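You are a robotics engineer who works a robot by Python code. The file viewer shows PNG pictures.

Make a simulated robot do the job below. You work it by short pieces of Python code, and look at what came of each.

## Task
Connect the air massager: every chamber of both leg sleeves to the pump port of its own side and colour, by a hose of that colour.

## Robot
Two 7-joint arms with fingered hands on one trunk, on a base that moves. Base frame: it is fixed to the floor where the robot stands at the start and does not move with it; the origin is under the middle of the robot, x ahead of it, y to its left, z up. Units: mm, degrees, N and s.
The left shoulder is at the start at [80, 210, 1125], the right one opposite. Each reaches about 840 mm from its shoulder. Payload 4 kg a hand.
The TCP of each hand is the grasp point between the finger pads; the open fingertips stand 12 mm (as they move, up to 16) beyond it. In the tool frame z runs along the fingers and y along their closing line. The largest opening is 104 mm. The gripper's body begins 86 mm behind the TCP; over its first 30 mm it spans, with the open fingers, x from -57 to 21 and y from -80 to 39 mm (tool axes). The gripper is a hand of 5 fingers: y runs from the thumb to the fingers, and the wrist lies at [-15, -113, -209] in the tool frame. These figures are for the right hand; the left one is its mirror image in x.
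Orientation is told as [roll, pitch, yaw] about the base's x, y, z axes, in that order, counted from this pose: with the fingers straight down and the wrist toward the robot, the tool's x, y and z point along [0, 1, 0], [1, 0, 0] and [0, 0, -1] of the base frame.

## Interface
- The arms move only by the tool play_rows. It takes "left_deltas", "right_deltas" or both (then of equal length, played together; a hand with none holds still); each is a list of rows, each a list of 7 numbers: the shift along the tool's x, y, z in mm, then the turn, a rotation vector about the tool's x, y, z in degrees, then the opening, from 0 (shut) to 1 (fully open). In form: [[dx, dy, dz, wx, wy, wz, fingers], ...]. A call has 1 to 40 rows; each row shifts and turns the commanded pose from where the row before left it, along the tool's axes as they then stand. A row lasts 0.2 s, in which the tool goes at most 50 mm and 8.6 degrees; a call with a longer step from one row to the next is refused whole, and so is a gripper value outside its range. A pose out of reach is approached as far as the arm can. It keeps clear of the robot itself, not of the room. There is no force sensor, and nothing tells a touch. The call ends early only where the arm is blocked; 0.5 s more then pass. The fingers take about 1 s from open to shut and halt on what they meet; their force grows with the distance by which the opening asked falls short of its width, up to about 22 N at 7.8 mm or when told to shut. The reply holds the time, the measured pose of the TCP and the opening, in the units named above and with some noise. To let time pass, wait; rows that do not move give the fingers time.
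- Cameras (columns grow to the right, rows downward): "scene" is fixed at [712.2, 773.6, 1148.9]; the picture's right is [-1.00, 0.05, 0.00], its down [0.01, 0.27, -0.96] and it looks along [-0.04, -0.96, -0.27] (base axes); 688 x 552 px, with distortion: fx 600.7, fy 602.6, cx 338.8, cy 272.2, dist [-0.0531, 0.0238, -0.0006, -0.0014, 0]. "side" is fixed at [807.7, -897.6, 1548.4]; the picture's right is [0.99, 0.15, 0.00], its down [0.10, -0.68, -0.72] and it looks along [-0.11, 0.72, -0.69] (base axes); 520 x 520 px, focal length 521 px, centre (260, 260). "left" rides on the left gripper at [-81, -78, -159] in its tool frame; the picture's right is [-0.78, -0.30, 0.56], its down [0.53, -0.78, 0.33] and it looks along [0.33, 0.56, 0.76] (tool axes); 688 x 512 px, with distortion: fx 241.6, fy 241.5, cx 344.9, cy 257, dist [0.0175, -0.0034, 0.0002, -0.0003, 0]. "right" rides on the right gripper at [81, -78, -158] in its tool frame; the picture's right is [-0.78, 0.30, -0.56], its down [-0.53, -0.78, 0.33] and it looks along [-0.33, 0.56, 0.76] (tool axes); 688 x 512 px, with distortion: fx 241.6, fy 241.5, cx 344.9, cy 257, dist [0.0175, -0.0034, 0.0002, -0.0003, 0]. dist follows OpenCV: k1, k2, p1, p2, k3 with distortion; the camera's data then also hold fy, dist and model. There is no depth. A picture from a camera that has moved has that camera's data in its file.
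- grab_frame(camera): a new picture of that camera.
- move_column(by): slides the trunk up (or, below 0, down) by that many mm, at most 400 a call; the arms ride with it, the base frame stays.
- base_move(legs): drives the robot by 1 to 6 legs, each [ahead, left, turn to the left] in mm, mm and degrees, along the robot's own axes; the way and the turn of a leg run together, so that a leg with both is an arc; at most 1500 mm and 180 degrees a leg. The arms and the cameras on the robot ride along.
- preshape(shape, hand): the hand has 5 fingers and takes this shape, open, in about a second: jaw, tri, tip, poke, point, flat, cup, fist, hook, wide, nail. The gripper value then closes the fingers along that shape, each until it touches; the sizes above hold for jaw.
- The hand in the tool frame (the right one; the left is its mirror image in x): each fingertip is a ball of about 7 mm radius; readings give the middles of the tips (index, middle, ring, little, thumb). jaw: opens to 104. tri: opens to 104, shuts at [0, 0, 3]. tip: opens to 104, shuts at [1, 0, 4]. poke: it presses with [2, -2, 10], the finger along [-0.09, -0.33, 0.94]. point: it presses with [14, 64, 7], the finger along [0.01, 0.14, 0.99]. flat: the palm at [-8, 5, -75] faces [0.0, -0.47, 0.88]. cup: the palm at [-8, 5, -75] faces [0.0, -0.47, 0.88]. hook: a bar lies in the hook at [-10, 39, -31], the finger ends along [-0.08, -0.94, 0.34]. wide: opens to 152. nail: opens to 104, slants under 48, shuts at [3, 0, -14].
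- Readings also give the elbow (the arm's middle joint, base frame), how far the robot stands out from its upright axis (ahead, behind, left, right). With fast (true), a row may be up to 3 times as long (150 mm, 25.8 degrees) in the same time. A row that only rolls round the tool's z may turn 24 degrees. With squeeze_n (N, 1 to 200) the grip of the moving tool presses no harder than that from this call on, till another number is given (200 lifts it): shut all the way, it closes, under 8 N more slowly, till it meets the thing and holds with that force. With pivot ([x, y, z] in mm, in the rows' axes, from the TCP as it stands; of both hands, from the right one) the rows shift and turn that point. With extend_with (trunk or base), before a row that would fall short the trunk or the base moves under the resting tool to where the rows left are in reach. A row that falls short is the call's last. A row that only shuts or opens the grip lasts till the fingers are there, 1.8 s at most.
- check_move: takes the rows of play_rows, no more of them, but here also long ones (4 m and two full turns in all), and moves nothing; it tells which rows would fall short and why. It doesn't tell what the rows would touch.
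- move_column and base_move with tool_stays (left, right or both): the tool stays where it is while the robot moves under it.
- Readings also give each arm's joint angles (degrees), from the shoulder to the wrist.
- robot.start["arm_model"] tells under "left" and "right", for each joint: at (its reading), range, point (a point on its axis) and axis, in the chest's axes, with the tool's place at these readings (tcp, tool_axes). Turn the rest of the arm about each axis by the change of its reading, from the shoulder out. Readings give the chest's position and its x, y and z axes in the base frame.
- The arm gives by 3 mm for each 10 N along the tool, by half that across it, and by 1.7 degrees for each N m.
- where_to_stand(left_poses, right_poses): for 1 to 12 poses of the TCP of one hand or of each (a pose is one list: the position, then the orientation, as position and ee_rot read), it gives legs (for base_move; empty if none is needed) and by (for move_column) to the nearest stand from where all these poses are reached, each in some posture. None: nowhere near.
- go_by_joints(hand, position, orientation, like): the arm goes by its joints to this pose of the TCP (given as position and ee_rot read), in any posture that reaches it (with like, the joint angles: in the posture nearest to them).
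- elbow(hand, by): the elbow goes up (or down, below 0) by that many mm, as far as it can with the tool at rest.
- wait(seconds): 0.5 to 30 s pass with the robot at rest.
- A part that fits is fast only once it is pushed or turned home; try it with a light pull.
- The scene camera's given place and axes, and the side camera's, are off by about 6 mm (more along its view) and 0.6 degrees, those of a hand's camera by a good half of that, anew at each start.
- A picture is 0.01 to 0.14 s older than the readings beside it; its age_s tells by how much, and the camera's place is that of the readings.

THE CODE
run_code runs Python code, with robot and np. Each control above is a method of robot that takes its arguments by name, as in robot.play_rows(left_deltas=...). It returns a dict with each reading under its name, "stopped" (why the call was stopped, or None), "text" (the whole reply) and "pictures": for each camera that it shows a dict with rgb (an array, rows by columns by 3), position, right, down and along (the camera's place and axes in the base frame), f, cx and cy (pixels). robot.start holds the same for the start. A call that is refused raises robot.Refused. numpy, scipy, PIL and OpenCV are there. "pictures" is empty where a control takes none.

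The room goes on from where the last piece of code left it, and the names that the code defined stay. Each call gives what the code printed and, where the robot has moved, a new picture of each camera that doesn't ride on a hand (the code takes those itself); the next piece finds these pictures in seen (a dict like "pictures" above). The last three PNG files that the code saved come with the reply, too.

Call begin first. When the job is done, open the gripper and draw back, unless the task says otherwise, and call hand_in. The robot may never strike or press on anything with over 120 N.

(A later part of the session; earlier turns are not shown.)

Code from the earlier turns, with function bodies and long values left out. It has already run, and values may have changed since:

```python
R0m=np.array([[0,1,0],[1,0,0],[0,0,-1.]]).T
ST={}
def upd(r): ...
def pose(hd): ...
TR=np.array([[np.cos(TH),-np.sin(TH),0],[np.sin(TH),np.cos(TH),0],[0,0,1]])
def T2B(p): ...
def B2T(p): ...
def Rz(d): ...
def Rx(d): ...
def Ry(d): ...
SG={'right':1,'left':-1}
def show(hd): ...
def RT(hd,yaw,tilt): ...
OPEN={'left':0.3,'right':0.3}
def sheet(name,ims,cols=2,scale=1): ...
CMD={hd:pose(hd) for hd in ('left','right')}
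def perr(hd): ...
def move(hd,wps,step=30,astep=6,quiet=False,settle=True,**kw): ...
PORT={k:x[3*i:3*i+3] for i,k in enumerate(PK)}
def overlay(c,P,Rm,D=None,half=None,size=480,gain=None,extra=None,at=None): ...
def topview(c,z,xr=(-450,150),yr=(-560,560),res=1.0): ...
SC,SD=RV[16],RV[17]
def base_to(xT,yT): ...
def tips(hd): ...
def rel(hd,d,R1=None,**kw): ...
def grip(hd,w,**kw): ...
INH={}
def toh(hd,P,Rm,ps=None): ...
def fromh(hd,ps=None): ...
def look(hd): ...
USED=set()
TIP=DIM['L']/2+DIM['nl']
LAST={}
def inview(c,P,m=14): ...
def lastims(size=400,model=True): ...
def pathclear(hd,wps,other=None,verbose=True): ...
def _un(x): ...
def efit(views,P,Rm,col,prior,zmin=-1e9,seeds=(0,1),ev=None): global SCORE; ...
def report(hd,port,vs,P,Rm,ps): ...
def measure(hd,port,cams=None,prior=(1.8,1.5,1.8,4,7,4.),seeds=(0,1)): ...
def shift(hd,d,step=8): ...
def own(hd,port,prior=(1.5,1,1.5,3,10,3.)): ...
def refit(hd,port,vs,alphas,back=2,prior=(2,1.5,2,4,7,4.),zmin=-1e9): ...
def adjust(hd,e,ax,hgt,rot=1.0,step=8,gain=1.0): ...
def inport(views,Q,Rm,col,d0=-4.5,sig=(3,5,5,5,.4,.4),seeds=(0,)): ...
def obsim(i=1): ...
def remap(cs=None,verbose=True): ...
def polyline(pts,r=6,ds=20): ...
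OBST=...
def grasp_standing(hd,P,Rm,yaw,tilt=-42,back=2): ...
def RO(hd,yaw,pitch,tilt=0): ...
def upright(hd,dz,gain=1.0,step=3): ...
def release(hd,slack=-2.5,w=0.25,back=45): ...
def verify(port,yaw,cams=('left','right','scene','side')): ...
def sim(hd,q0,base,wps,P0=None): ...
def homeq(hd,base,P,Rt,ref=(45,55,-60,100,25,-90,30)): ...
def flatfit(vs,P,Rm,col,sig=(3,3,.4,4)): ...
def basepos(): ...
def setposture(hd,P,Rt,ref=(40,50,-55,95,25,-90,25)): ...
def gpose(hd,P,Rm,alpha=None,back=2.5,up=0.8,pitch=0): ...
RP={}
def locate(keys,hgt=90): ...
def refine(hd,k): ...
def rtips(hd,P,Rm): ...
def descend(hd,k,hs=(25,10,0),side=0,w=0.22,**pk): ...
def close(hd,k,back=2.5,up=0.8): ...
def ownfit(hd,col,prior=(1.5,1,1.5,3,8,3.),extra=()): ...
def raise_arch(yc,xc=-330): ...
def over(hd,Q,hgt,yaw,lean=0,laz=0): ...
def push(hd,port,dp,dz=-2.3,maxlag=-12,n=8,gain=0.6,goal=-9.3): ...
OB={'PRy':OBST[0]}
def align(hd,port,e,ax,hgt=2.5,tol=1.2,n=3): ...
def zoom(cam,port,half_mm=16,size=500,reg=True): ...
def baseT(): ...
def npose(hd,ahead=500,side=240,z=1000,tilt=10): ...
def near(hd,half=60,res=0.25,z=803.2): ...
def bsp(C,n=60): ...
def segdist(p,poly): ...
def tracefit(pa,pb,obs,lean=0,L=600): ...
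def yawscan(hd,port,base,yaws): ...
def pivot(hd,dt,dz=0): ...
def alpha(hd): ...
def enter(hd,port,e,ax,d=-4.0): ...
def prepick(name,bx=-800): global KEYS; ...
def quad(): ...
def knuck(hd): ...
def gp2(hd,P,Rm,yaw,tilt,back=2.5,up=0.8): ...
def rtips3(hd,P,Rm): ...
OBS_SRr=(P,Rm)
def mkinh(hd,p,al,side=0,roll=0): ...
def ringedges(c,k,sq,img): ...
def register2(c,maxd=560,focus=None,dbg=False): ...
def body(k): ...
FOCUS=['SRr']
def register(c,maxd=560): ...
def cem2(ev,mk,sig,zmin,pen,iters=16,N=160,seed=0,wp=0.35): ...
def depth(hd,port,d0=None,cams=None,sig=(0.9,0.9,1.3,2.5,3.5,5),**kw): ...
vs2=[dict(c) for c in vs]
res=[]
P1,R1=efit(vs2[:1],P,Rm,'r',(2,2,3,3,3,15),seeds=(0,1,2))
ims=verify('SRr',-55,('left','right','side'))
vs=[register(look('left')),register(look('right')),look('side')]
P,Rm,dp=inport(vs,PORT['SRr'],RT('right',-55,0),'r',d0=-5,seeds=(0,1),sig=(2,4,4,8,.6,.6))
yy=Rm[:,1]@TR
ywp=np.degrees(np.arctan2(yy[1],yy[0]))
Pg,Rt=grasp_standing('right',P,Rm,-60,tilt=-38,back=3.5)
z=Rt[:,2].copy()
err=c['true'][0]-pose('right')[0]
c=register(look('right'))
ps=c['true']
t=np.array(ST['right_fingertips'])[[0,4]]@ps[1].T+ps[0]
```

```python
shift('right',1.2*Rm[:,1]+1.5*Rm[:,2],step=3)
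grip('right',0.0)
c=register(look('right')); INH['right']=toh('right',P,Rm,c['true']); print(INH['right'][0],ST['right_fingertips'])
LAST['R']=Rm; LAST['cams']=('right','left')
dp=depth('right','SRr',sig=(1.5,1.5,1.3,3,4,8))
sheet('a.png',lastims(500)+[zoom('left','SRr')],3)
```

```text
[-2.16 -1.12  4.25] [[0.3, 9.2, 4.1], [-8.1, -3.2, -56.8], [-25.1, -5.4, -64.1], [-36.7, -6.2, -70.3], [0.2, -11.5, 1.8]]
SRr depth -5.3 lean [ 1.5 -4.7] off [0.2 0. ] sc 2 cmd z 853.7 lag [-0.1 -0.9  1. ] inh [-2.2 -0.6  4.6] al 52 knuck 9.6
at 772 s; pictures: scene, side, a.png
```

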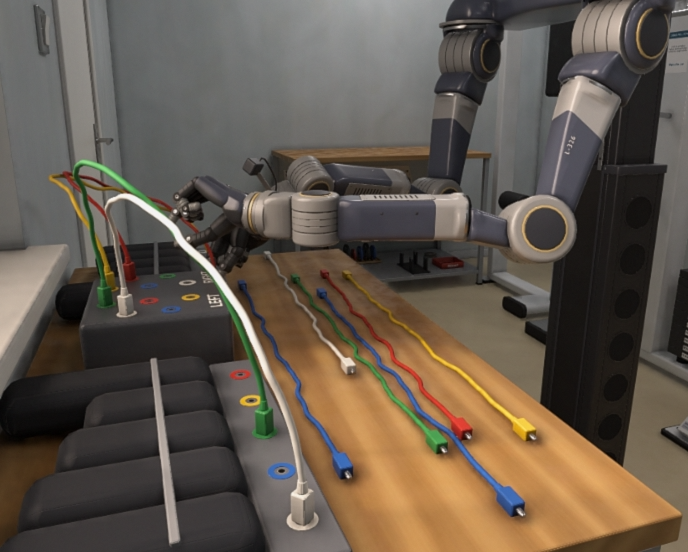

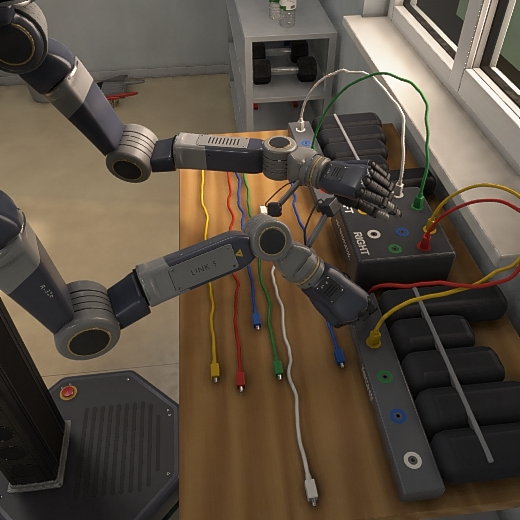

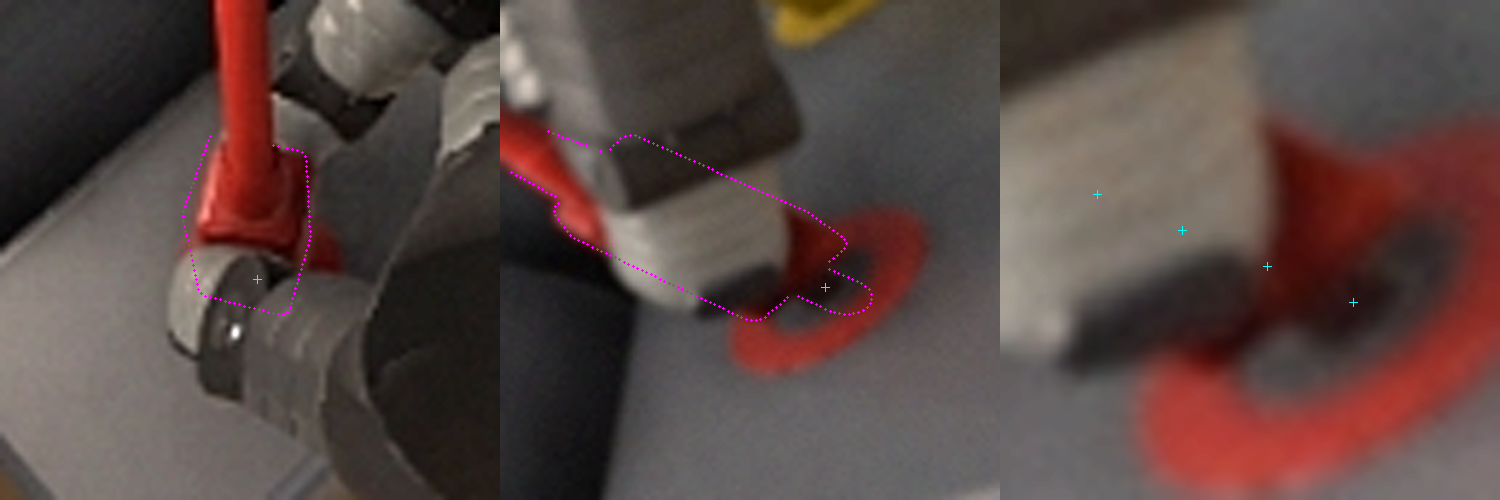

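```python
upright('right',-2,0.9)
dp=depth('right','SRr')
dp=push('right','SRr',dp,dz=-2.2,gain=0.15,n=5,maxlag=-11)
sheet('a.png',lastims(500)+[zoom('left','SRr')],3)
```

```text
SRr depth -5.4 lean [-0.4  0.4] off [0.2 0.3] sc 1 cmd z 851.8 lag [-0.2 -1.4 -1.2] inh [-1.9 -0.6  4.8] al 52 knuck 11.3
SRr depth -4.8 lean [-0.4  1.6] off [0.  0.4] sc 2 cmd z 849.6 lag [-0.6 -1.7 -3.1] inh [-2.4 -0.5  3.9] al 51 knuck 11.0
SRr depth -5.5 lean [0.5 2.2] off [0.2 0.2] sc 1 cmd z 847.4 lag [-0.4 -1.7 -4.9] inh [-2.5 -0.5  4. ] al 50 knuck 10.9
SRr depth -5.5 lean [0.4 1. ] off [-0.3 -0.3] sc 2 cmd z 845.2 lag [-1.3 -0.4 -6.3] inh [-2.4 -0.5  3.7] al 51 knuck 9.8
SRr depth -6.1 lean [ 2.3 -0. ] off [ 0.5 -0. ] sc 1 cmd z 843.0 lag [-0.7 -1.  -6.9] inh [-1.4 -1.   2.8] al 49 knuck 10.1
SRr depth -6.5 lean [4.9 1.5] off [ 0.1 -0. ] sc 1 cmd z 840.8 lag [-2.5 -1.4 -8.4] inh [-1.1 -1.   2.3] al 46 knuck 8.7
at 777 s; pictures: scene, side, a.png
```

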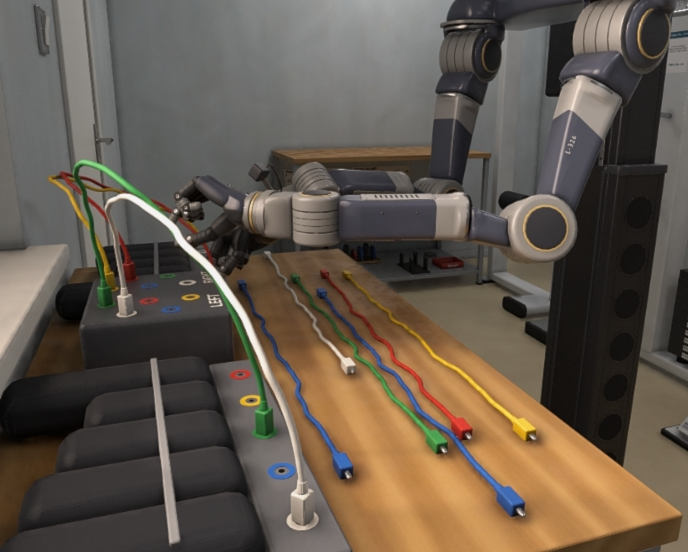

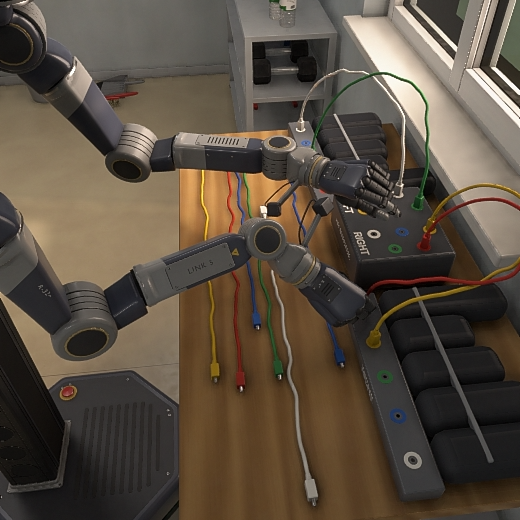

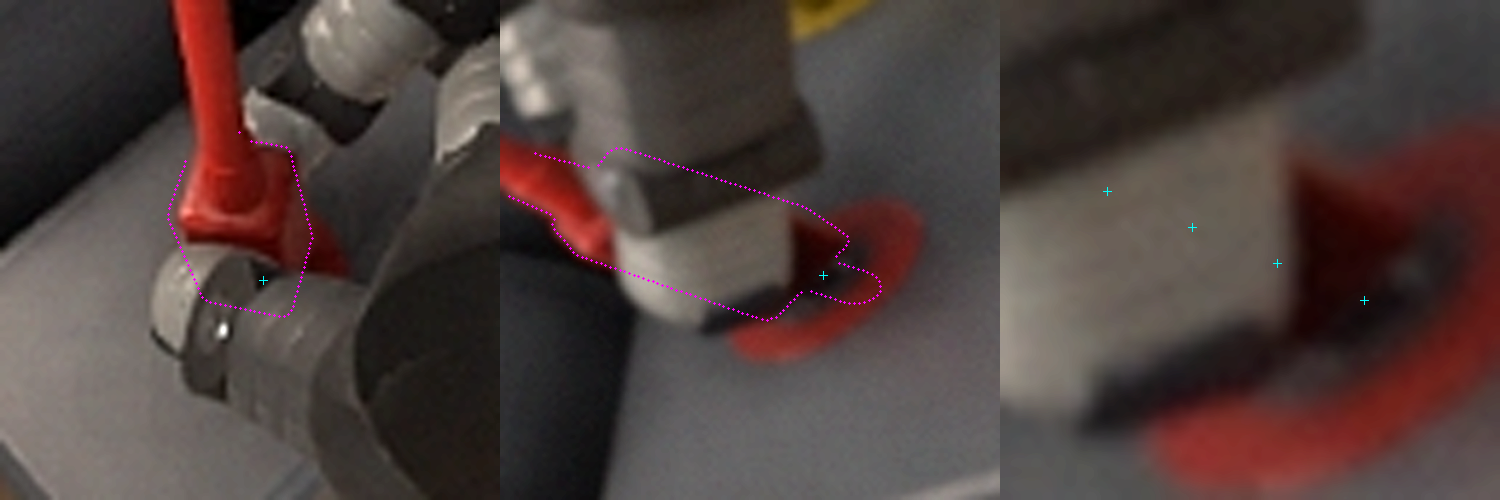

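```python
for i in range(3):
    upright('right',-1.0,0.8); dp=depth('right','SRr',sig=(1,1,2,2.5,3.5,5))
    if dp<-9.3: break
sheet('a.png',lastims(500)+[zoom('left','SRr')],3)
```

```text
SRr depth -11.1 lean [-1.7 -1.9] off [-0.2 -0.3] sc 1 cmd z 839.9 lag [-1.1 -1.3 -5.5] inh [-2.4 -1.1  3. ] al 49 knuck 10.6
at 778 s; pictures: scene, side, a.png
```

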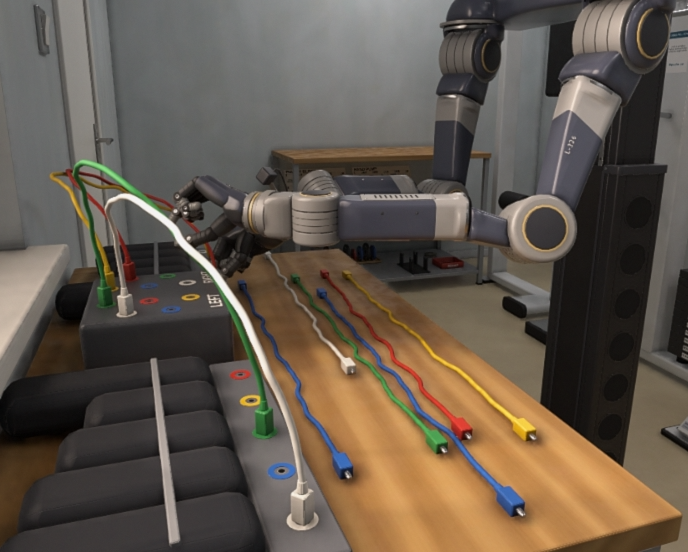

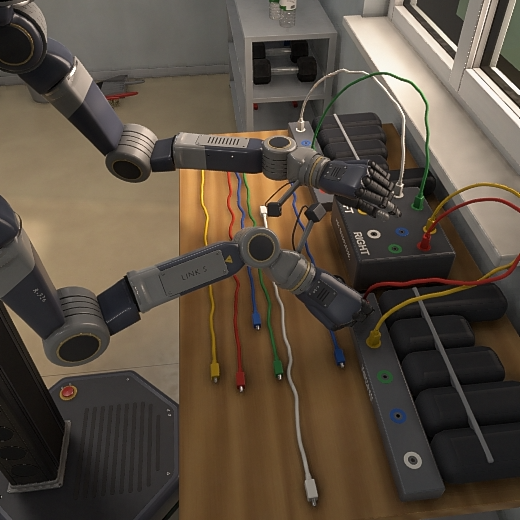

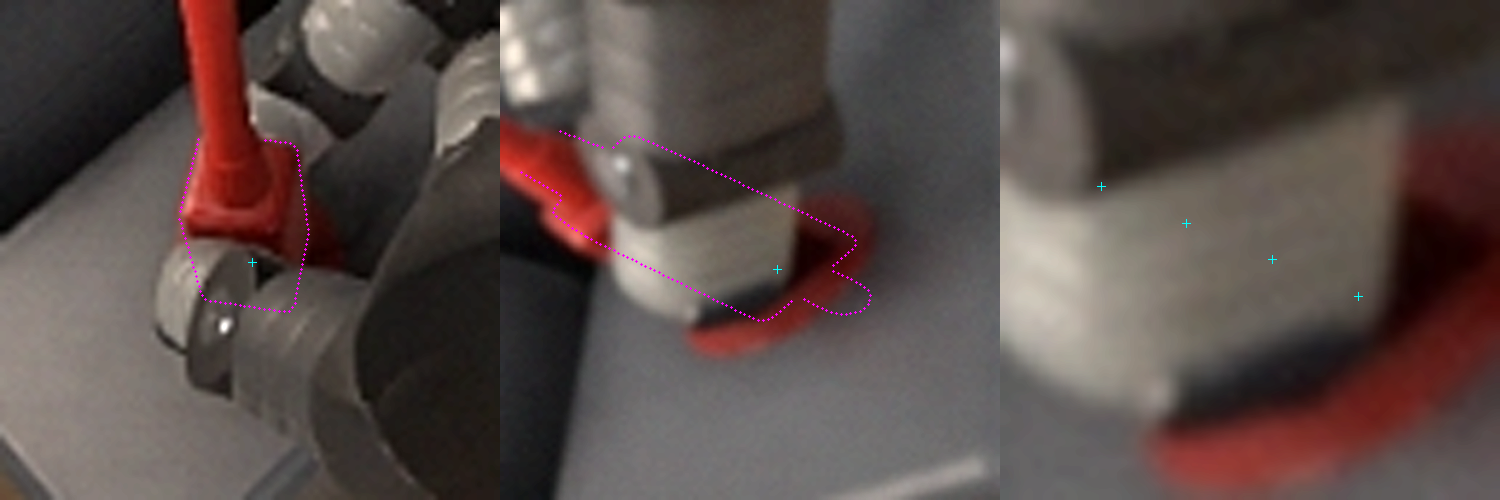

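```python
upright('right',-2,0)
release('right'); USED.add('SRr')
ims=verify('SRr',-58,('left','right','side'))
ims+=[zoom('left','SRr',size=330),zoom('right','SRr',size=330),zoom('side','SRr',size=330)]
FOCUS[0]='PRr'; ims+=verify('PRr',60,('left','right','side'))
sheet('a.png',ims,3)
```

```text
SRr depth -10.7 lean [ 1.8 -1.4] sc 3
PRr depth -9.6 lean [ 0.9 -0.4] sc 24
at 783 s; pictures: scene, side, a.png
```

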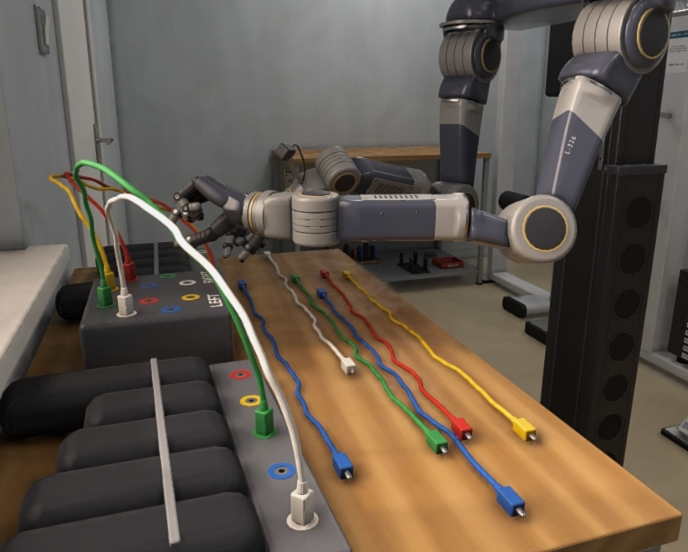

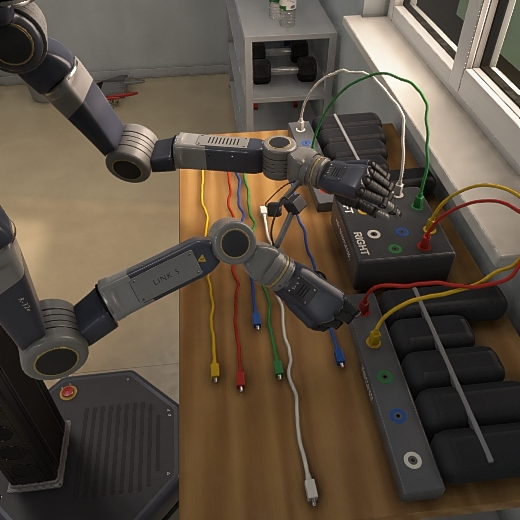

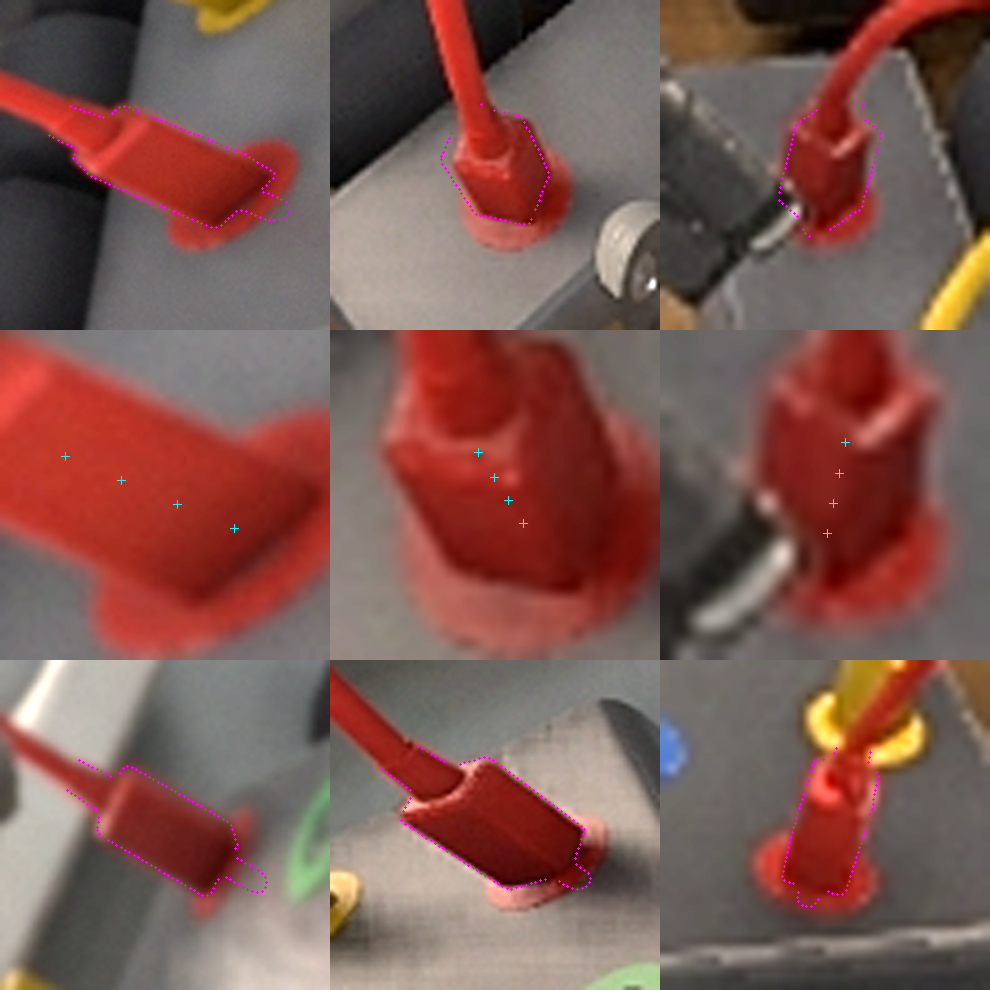

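```python
P,Rm=OBS_SRr
wl=[(P+TR@np.array([-50,70,50]),Rm),npose('left',ahead=480)]
pathclear('left',wl); move('left',wl,step=35,astep=7,quiet=True)
wr=[(CMD['right'][0]+TR@np.array([-70,-30,50]),None),npose('right',ahead=480)]
pathclear('right',wr); move('right',wr,step=35,astep=7,quiet=True)
for hd in ('left','right'):
    upd(robot.preshape(shape='tri',hand=hd)); OPEN[hd]=1.0; grip(hd,0.26); show(hd); print(ST[hd+'_fingertips'])
remap()
c1,c2=look('side'),look('scene')
sheet('a.png',[topview(c1,804,xr=(-450,-50))],1)
```

```text
clearance (56, 1, array([-56., -54., 967.])) joint margin 11 q2min 18 q end [  26.   31.  -32.  114.    4. -104.    5.]
 clearance (42, 0, array([-162., -215.,  896.])) joint margin 11 q2min 3 q end [  -4.   27.    9.  116.  -10. -104.  -13.]
left T [-250.28  153.33 1002.4 ] rpy [10.  -0.3 14.9] w 26.0 q [  27.   32.  -32.  114.    5. -104.    5.] elb [-538.  202.  973.]
[[-9.5, 20.1, 4.5], [10.0, 20.1, 3.5], [25.4, -6.7, -55.8], [35.8, -7.7, -61.3], [-0.5, -19.1, 1.8]]
right T [-253.27 -326.21  999.2 ] rpy [-9.9 -0.2 14.5] w 26.4 q [  -6.   26.   10.  116.  -10. -104.  -13.] elb [-535. -277.  960.]
[[9.5, 20.1, 4.3], [-9.2, 20.9, 4.1], [-24.7, -7.5, -54.5], [-36.7, -7.6, -62.7], [-0.2, -19.1, 3.1]]
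SL 4 shift [0.1 0. ] turn -0.08; SR 3 shift [-0.2  0.1] turn 0.07; P 8 shift [-0. -0.] turn -0.03;
at 797 s; pictures: scene, side, a.png
```

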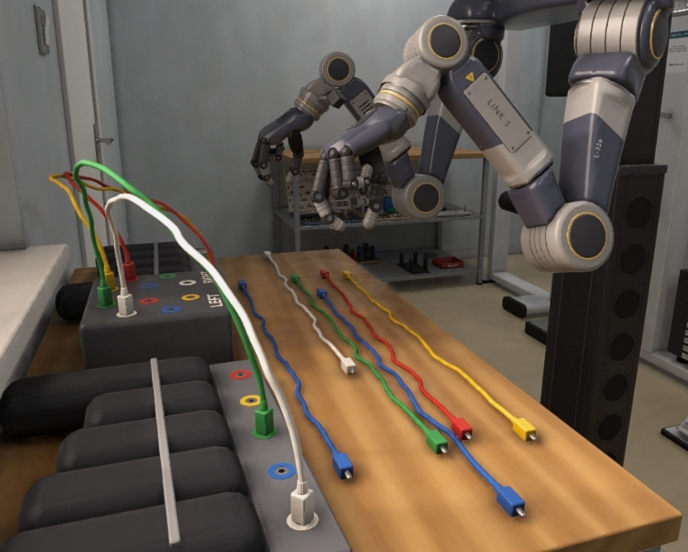

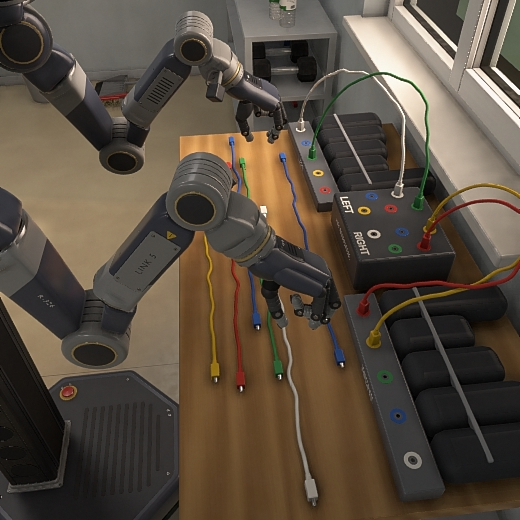

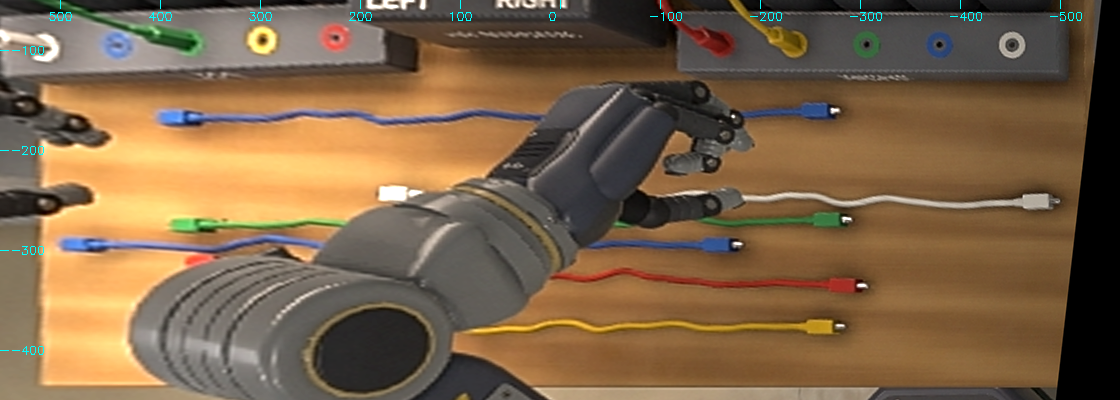

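```python
X=tracefit('PRr','SRr',[(SC,[(126,250),(110,215),(85,190),(62,175),(85,180),(130,190),(165,205),(195,228),(212,255)]),(SD,[(428,228),(440,205),(465,195),(495,200),(519,213),(519,262),(490,282),(450,287),(410,285),(380,286),(368,296)])],lean=50)
OB['PRr']=polyline(np.vstack([B2T(PORT['PRr']),X,B2T(PORT['SRr'])]),r=10); OBST[:]=list(OB.values())
base_to(-860,154)
print(setposture('right',*npose('right')))
show('right')
yc=prepick('b2',-860)
```

```text
cost 15.5 [[33.0, -84.0, 911.0], [51.0, -83.0, 987.0], [85.0, -129.0, 1031.0], [123.0, -192.0, 1034.0], [107.0, -250.0, 1009.0], [23.0, -283.0, 987.0], [-53.0, -244.0, 955.0], [-100.0, -186.0, 882.0]]
base [-859.94  153.34    0.  ] 15.8 chest z 1236.3
right T [-359.54  -86.19  999.7 ] rpy [-10.1   0.2  14.6] w 26.5 q [  49.   45.  -59.  112.   21. -100.   22.] elb [-653. -217. 1014.]
  err [-0.26 -0.57  0.3 ] [ 0.15 -0.17  0.1 ]
True
right T [-359.54  -86.19  999.7 ] rpy [-10.1   0.2  14.6] w 26.5 q [  49.   45.  -59.  112.   21. -100.   22.] elb [-653. -217. 1014.]
base [-860.86  159.26    0.  ] 15.8 chest z 1235.0
 clearance (16, 0, array([-295.,  466.,  835.])) joint margin 15 q2min 25 q end [ 24.  25. -49.  74. -38. -71.  14.]
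 clearance (16, 0, array([-295., -157.,  835.])) joint margin 19 q2min 38 q end [ 42.  38. -82.  76. -21. -78.  27.]
b2L [-294.2  470.5  806.9] moved [ 1.2 -1.1 -0.1] dir 89.7 sc 9
b2R [-294.1 -161.4  807. ] moved [ 1.1  1.2 -0. ] dir -89.2 sc 8
at 805 s; pictures: scene, side, a.png
```

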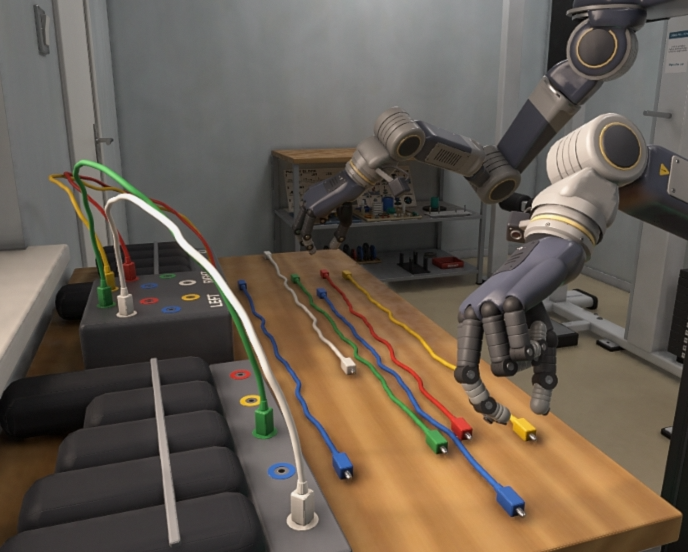

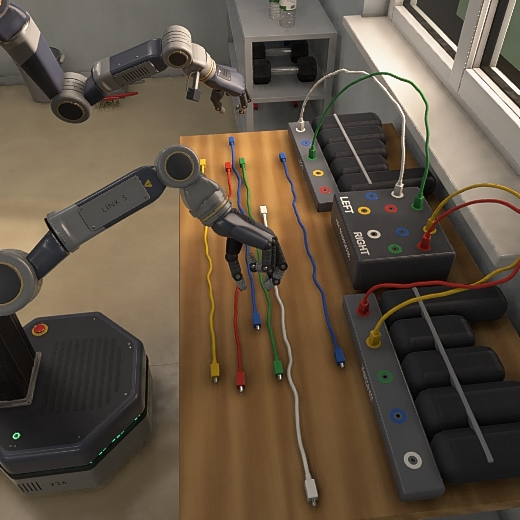

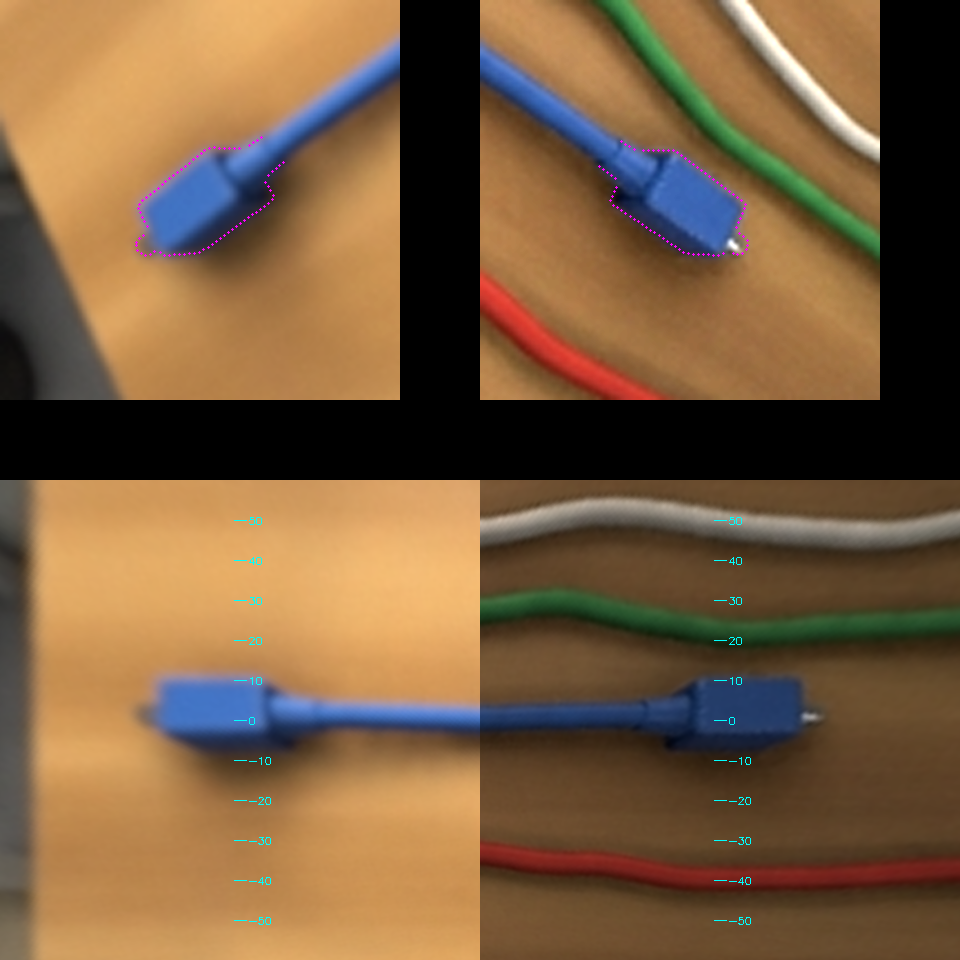

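```python
TL=34
def g3(hd,P,Rm,tl=None,back=2.8,pitch=0,dz=0):
    tl=tl or TL; n=Rm[:,2]; yaw=np.degrees(np.arctan2(n[1],n[0]))+90*SG[hd]
    Rt=Rz(yaw)@Ry(pitch)@Rx(-SG[hd]*tl)@R0m; G=P-back*n; G[2]=807.0+9.2*np.sin(np.radians(tl))+dz
    return G-3.3*Rt[:,2],Rt
def descend3(hd,k,hs=(25,10,0),side=0,w=0.23,**pk):
    OPEN[hd]=w
    P,Rt=g3(hd,*RP[hd],**pk); move(hd,[(P+[0,0,hs[0]]+perr(hd)[0],Rt)],step=25,astep=6,quiet=True)
    for hgt in hs[1:]:
        c,P2,R2=refine(hd,k); P,Rt=g3(hd,P2,RP[hd][1],**pk); P[2]+=P2[2]-807; shift(hd,P+[0,0,hgt]+side*Rt[:,1]-pose(hd)[0],step=8)
    c,P2,R2=refine(hd,k); t=rtips3(hd,P2,R2); print(k,'tips (along,side,up,z)',t.round(1).tolist(),'sc %.0f'%LAST['score'],'lag',perr(hd)[0].round(1),'q',np.round(ST[hd+'_joint angles'])); LAST[hd]=(P2,R2)
    return overlay(c,P2,R2,size=400,half=45,extra=list(tips(hd)[[0,1,4]]))
ims=[descend3('left','b2L'),descend3('right','b2R',side=-2.5)]
sheet('a.png',ims+[overlay(look('scene'),*LAST['left'],size=400),overlay(look('side'),*LAST['right'],size=400)],4)
```

```text
b2L tips (along,side,up,z) [[-9.5, 20.2, 3.7, 810.0], [5.0, 20.2, 13.1, 819.4], [-2.9, -18.6, 9.1, 815.1]] sc 2 lag [-2.3 -2.  -3.5] q [ 27.  22. -41.  78. -24. -63.   8.]
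b2R tips (along,side,up,z) [[-8.6, 20.0, 4.6, 810.9], [5.9, 20.8, 13.5, 819.9], [-2.7, -18.0, 9.5, 815.6]] sc 2 lag [-0.8  0.5 -0.4] q [ 50.  35. -77.  80. -11. -68.  22.]
at 811 s; pictures: scene, side, a.png
```

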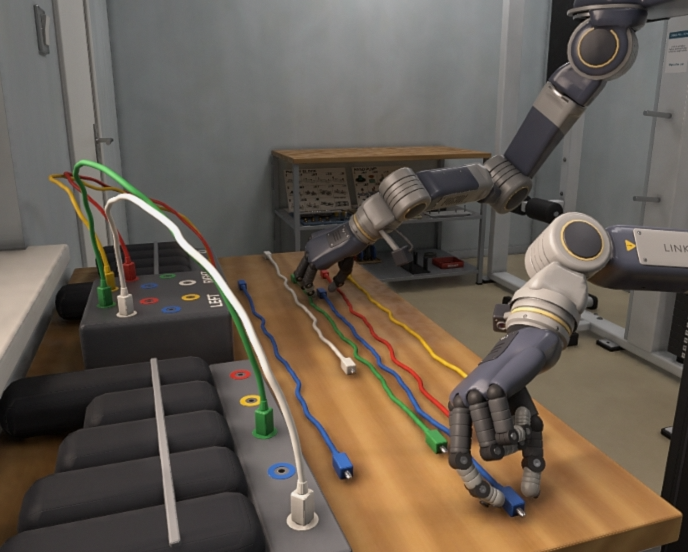

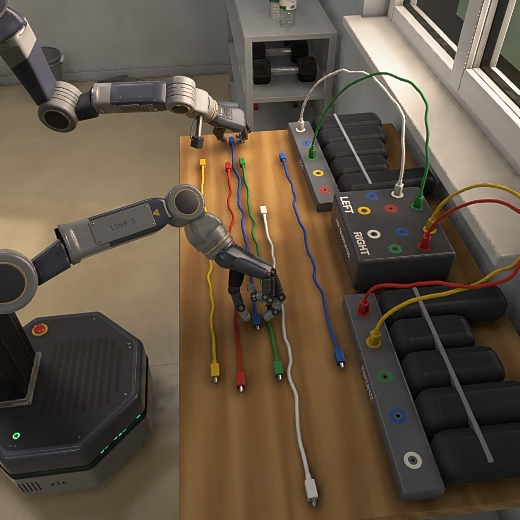

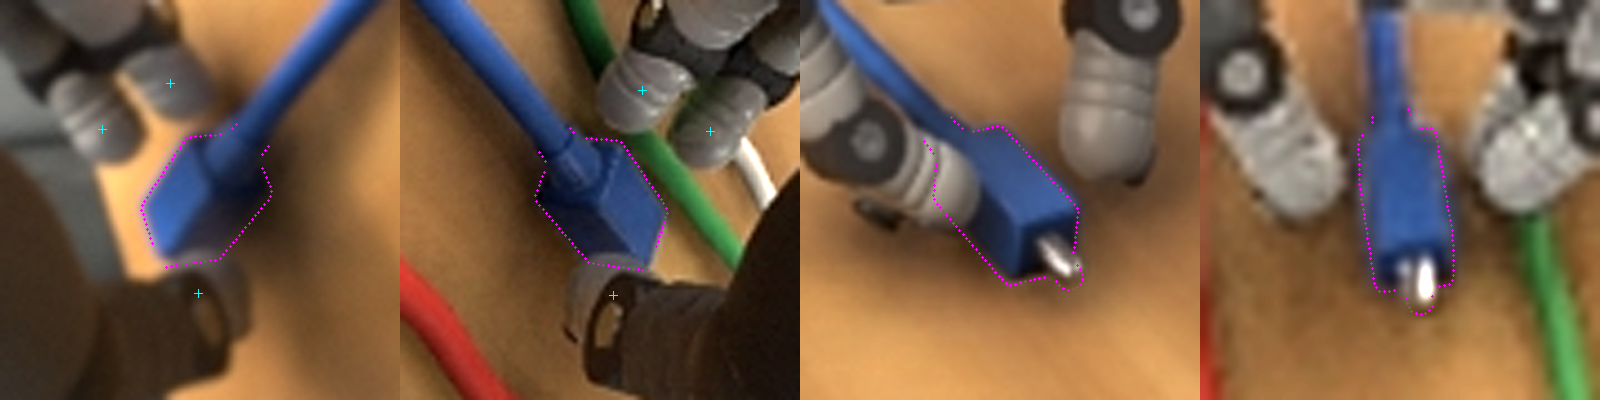

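```python
def tipsrep(hd,k):
    c,P2,R2=refine(hd,k); t=rtips3(hd,P2,R2); print(k,t.round(1).tolist(),'Pz %.1f'%P2[2],'lag',perr(hd)[0].round(1),ST[hd+'_fingertips'][0]); LAST[hd]=(P2,R2)
    return overlay(c,P2,R2,size=400,half=45,extra=list(tips(hd)[[0,1,4]]))
shift('right',-3.8*pose('right')[1][:,1],step=4); 
for i in range(2):
    shift('right',(0,0,-2),step=3); a=tipsrep('right','b2R')
for i in range(2):
    shift('left',(0,0,-1.5),step=3); b=tipsrep('left','b2L')
sheet('a.png',[b,a,overlay(look('scene'),*LAST['left'],size=400),overlay(look('side'),*LAST['right'],size=400)],4)
```

```text
b2R [[-9.6, 15.5, 2.7, 809.8], [5.2, 15.7, 12.2, 819.3], [-1.8, -24.1, 8.6, 815.4]] Pz 806.9 lag [-0.2  0.3 -1.9] [9.0, 19.1, 3.9]
b2R [[-10.3, 14.8, 2.6, 809.1], [4.0, 16.4, 11.5, 818.0], [-3.1, -23.4, 7.8, 813.9]] Pz 806.3 lag [-0.3 -1.6 -2.5] [8.2, 17.6, 3.6]
b2L [[-9.8, 19.5, 0.8, 808.4], [4.5, 19.3, 9.7, 817.3], [-3.4, -19.4, 5.7, 813.0]] Pz 807.4 lag [-1.5 -2.2 -2.9] [-7.8, 19.1, 3.6]
b2L [[-10.2, 18.9, 3.5, 809.8], [4.9, 20.2, 13.0, 819.3], [-3.0, -18.5, 9.0, 814.8]] Pz 806.0 lag [-1.6 -1.8 -6.3] [-8.9, 17.6, 3.6]
at 815 s; pictures: scene, side, a.png
```

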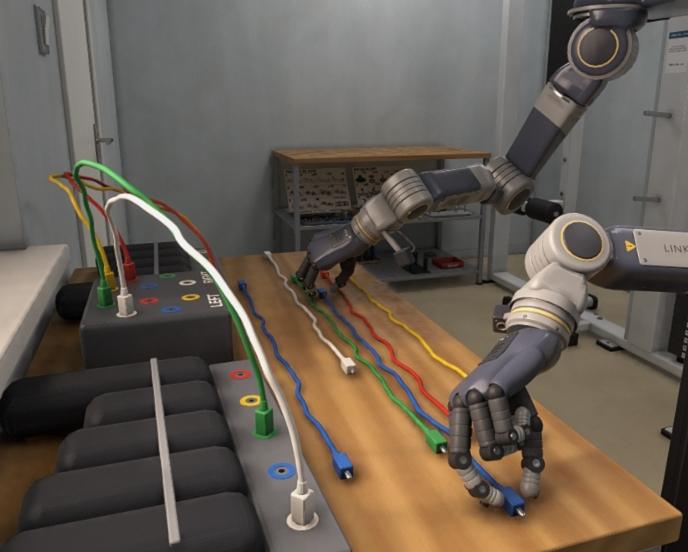

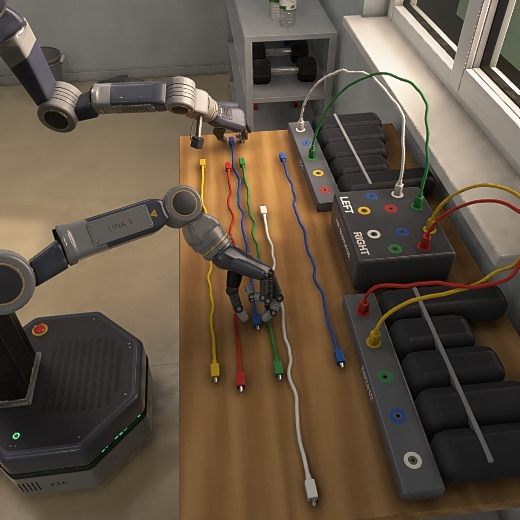

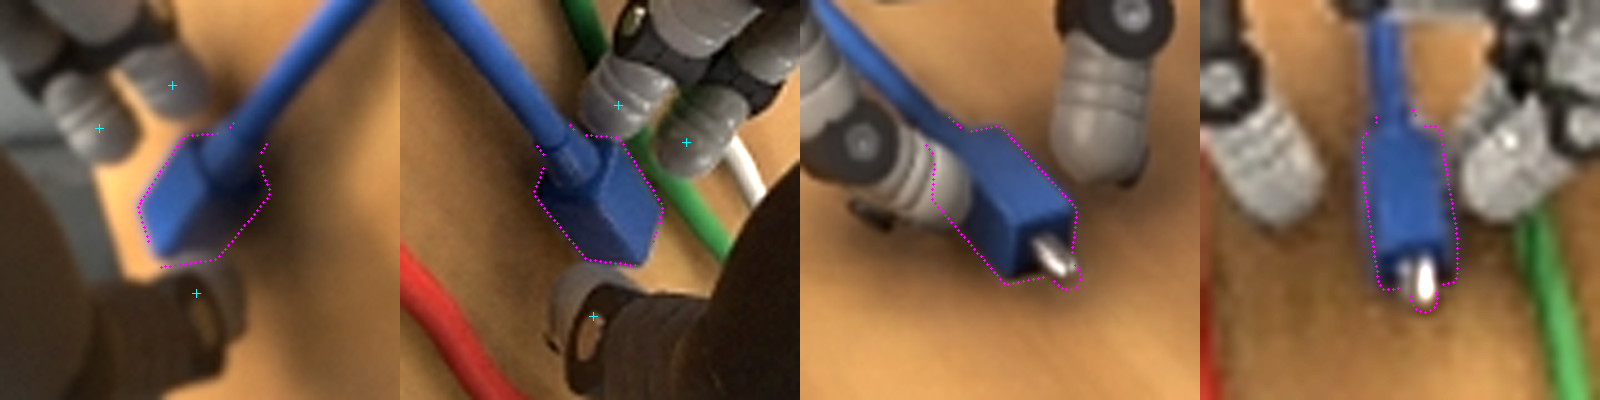

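```python
def g3(hd,P,Rm,tl=30,back=2.8,pitch=-8,dz=0,w=None):
    n=Rm[:,2]; yaw=np.degrees(np.arctan2(n[1],n[0]))+90*SG[hd]
    Rt=Rz(yaw)@Ry(pitch)@Rx(-SG[hd]*tl)@R0m; G=P-back*n
    ix=np.array([9.2*SG[hd],6.8+52*(w or OPEN[hd]),3.8]); P0=G-3.3*Rt[:,2]; P0[2]=808.7+dz-(Rt@ix)[2]
    return P0,Rt
hd='left'; shift(hd,(0,0,9),step=5); OPEN[hd]=0.21
P,Rt=g3(hd,*LAST[hd]); move(hd,[(P+[0,0,4]+perr(hd)[0],Rt)],step=5,astep=3,quiet=True)
tipsrep(hd,'b2L'); P,Rt=g3(hd,LAST[hd][0],RP[hd][1]); shift(hd,P-pose(hd)[0]+[0,0,-1],step=4)
ims=[tipsrep(hd,'b2L'),overlay(look('scene'),*LAST[hd],size=400)]
grip(hd,0.0); print(ST[hd+'_fingertips'])
ims+=[overlay(look('scene'),*LAST[hd],size=400)]
shift(hd,(0,0,18),step=6); print(ST[hd+'_fingertips'])
INH[hd]=mkinh(hd,(0,0.5,8.5),38,0,0)
ims+=ownfit(hd,'b',prior=(2,1.5,2,5,8,10.),extra=('scene',))
sheet('a.png',ims,3)
```

```text
b2L [[-9.9, 17.8, 2.2, 810.9], [5.8, 17.9, 11.0, 819.6], [-1.5, -19.0, 7.7, 811.3]] Pz 806.3 lag [ 0.3 -1.6  1.1] [-9.5, 18.2, 4.1]
b2L [[-12.2, 17.9, 0.7, 809.8], [3.4, 17.9, 9.6, 818.6], [-3.8, -18.2, 7.5, 811.7]] Pz 806.7 lag [ 0.4 -0.9 -1.4] [-9.5, 18.2, 4.1]
[[-8.3, 12.8, 4.6], [8.4, 10.9, 4.1], [24.7, -7.2, -55.1], [35.8, -7.8, -61.9], [-0.2, -13.9, 2.3]]
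[[-7.8, 10.3, 4.8], [8.8, 8.9, 4.7], [24.5, -7.0, -62.9], [35.8, -7.3, -68.8], [0.0, -10.2, 2.2]]
left inh [ 1.6 -0.2  8.8] al 32 side -0 lean [ -1. -88.] sc -5 w 7.4
at 820 s; pictures: scene, side, a.png
```

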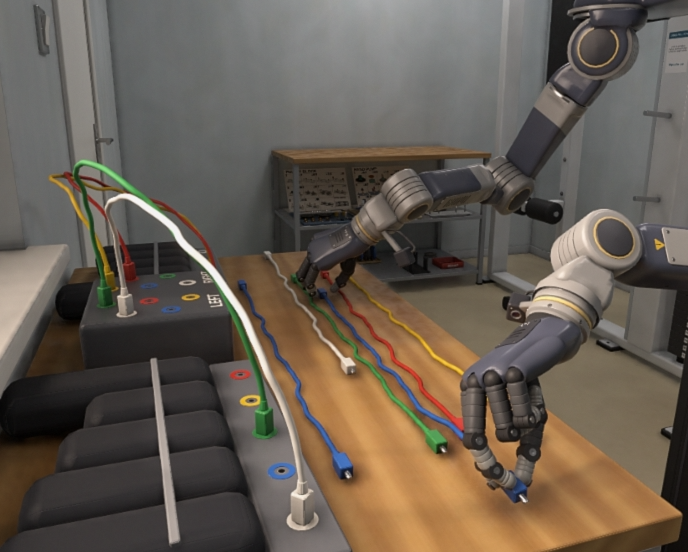

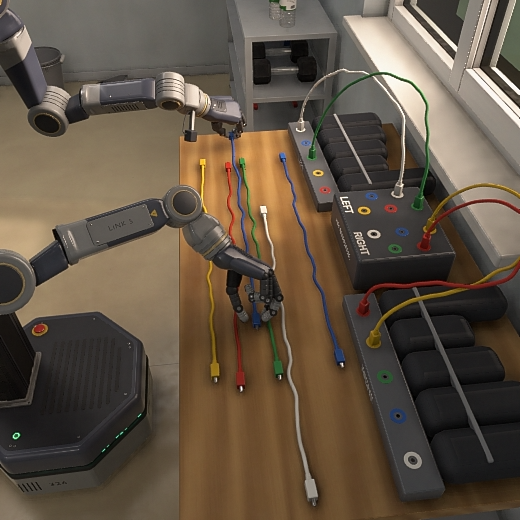

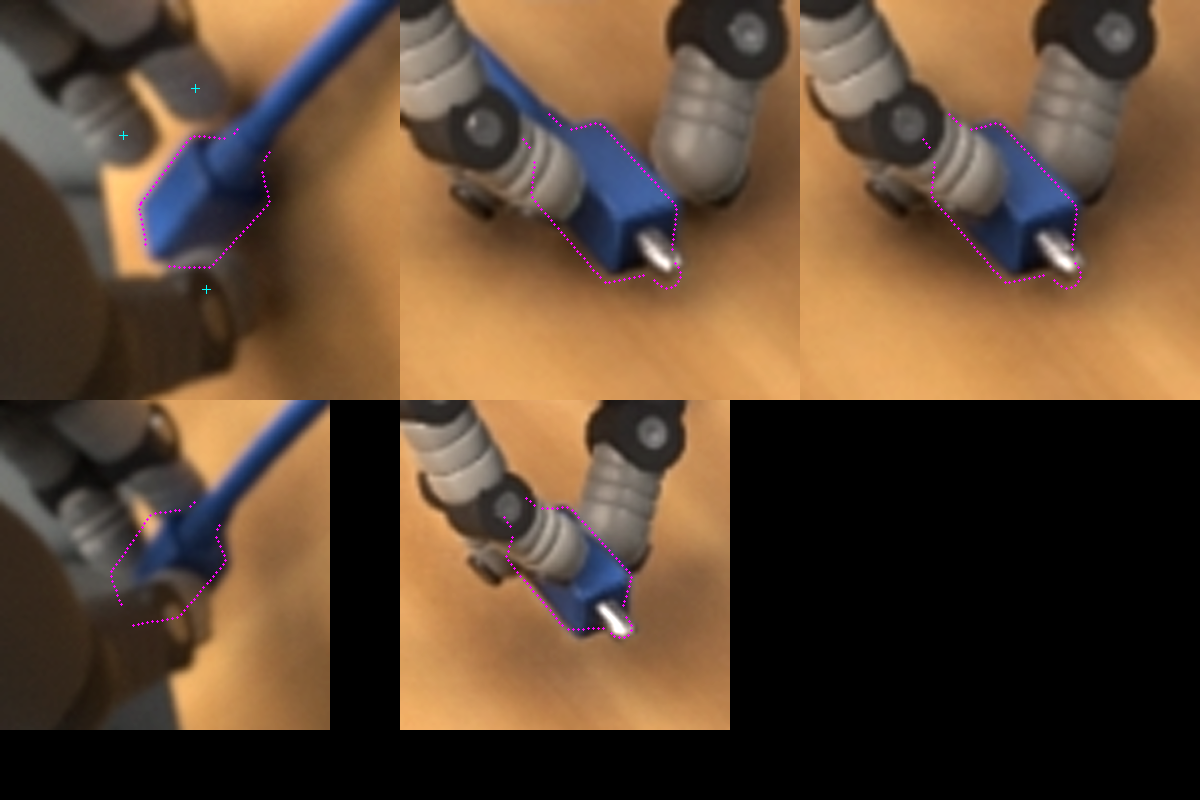

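```python
shift('right',(0,0,70),step=15)
upd(robot.preshape(shape='tip',hand='right')); OPEN['right']=1.0; grip('right',0.22)
P0,R0_=fromh('left')
tgt=T2B((-295,548,808.5)); d=tgt-P0
move('left',[(CMD['left'][0]+np.r_[d[:2],0],None),(CMD['left'][0]+d,None)],step=12,quiet=True)
grip('left',0.16); grip('left',0.3)
shift('left',(0,0,30),step=10)
n=TR@np.array([0,1.,0]); y_=TR@np.array([1.,0,0]); R0_=np.stack([np.cross(y_,n),y_,n],1)
vs=[look('left'),look('scene'),look('side')]; print([inview(c,tgt) for c in vs])
P,Rm=efit([c for c in vs[:2] if inview(c,tgt)],tgt-[0,0,2],R0_,'b',(3,4,4,6,6,12),seeds=(0,1)); print(B2T(P),Rm[:,2]@TR,Rm[:,1]@TR,LAST['score'])
sheet('a.png',[overlay(c,P,Rm,size=400) for c in vs if inview(c,tgt)],3)
```

```text
[np.True_, np.False_, np.True_]
[-299.23  546.97  803.6 ] [-0.    0.99 -0.12] [ 1.   -0.01 -0.07] 4.46061386897542
at 831 s; pictures: scene, side, a.png
```

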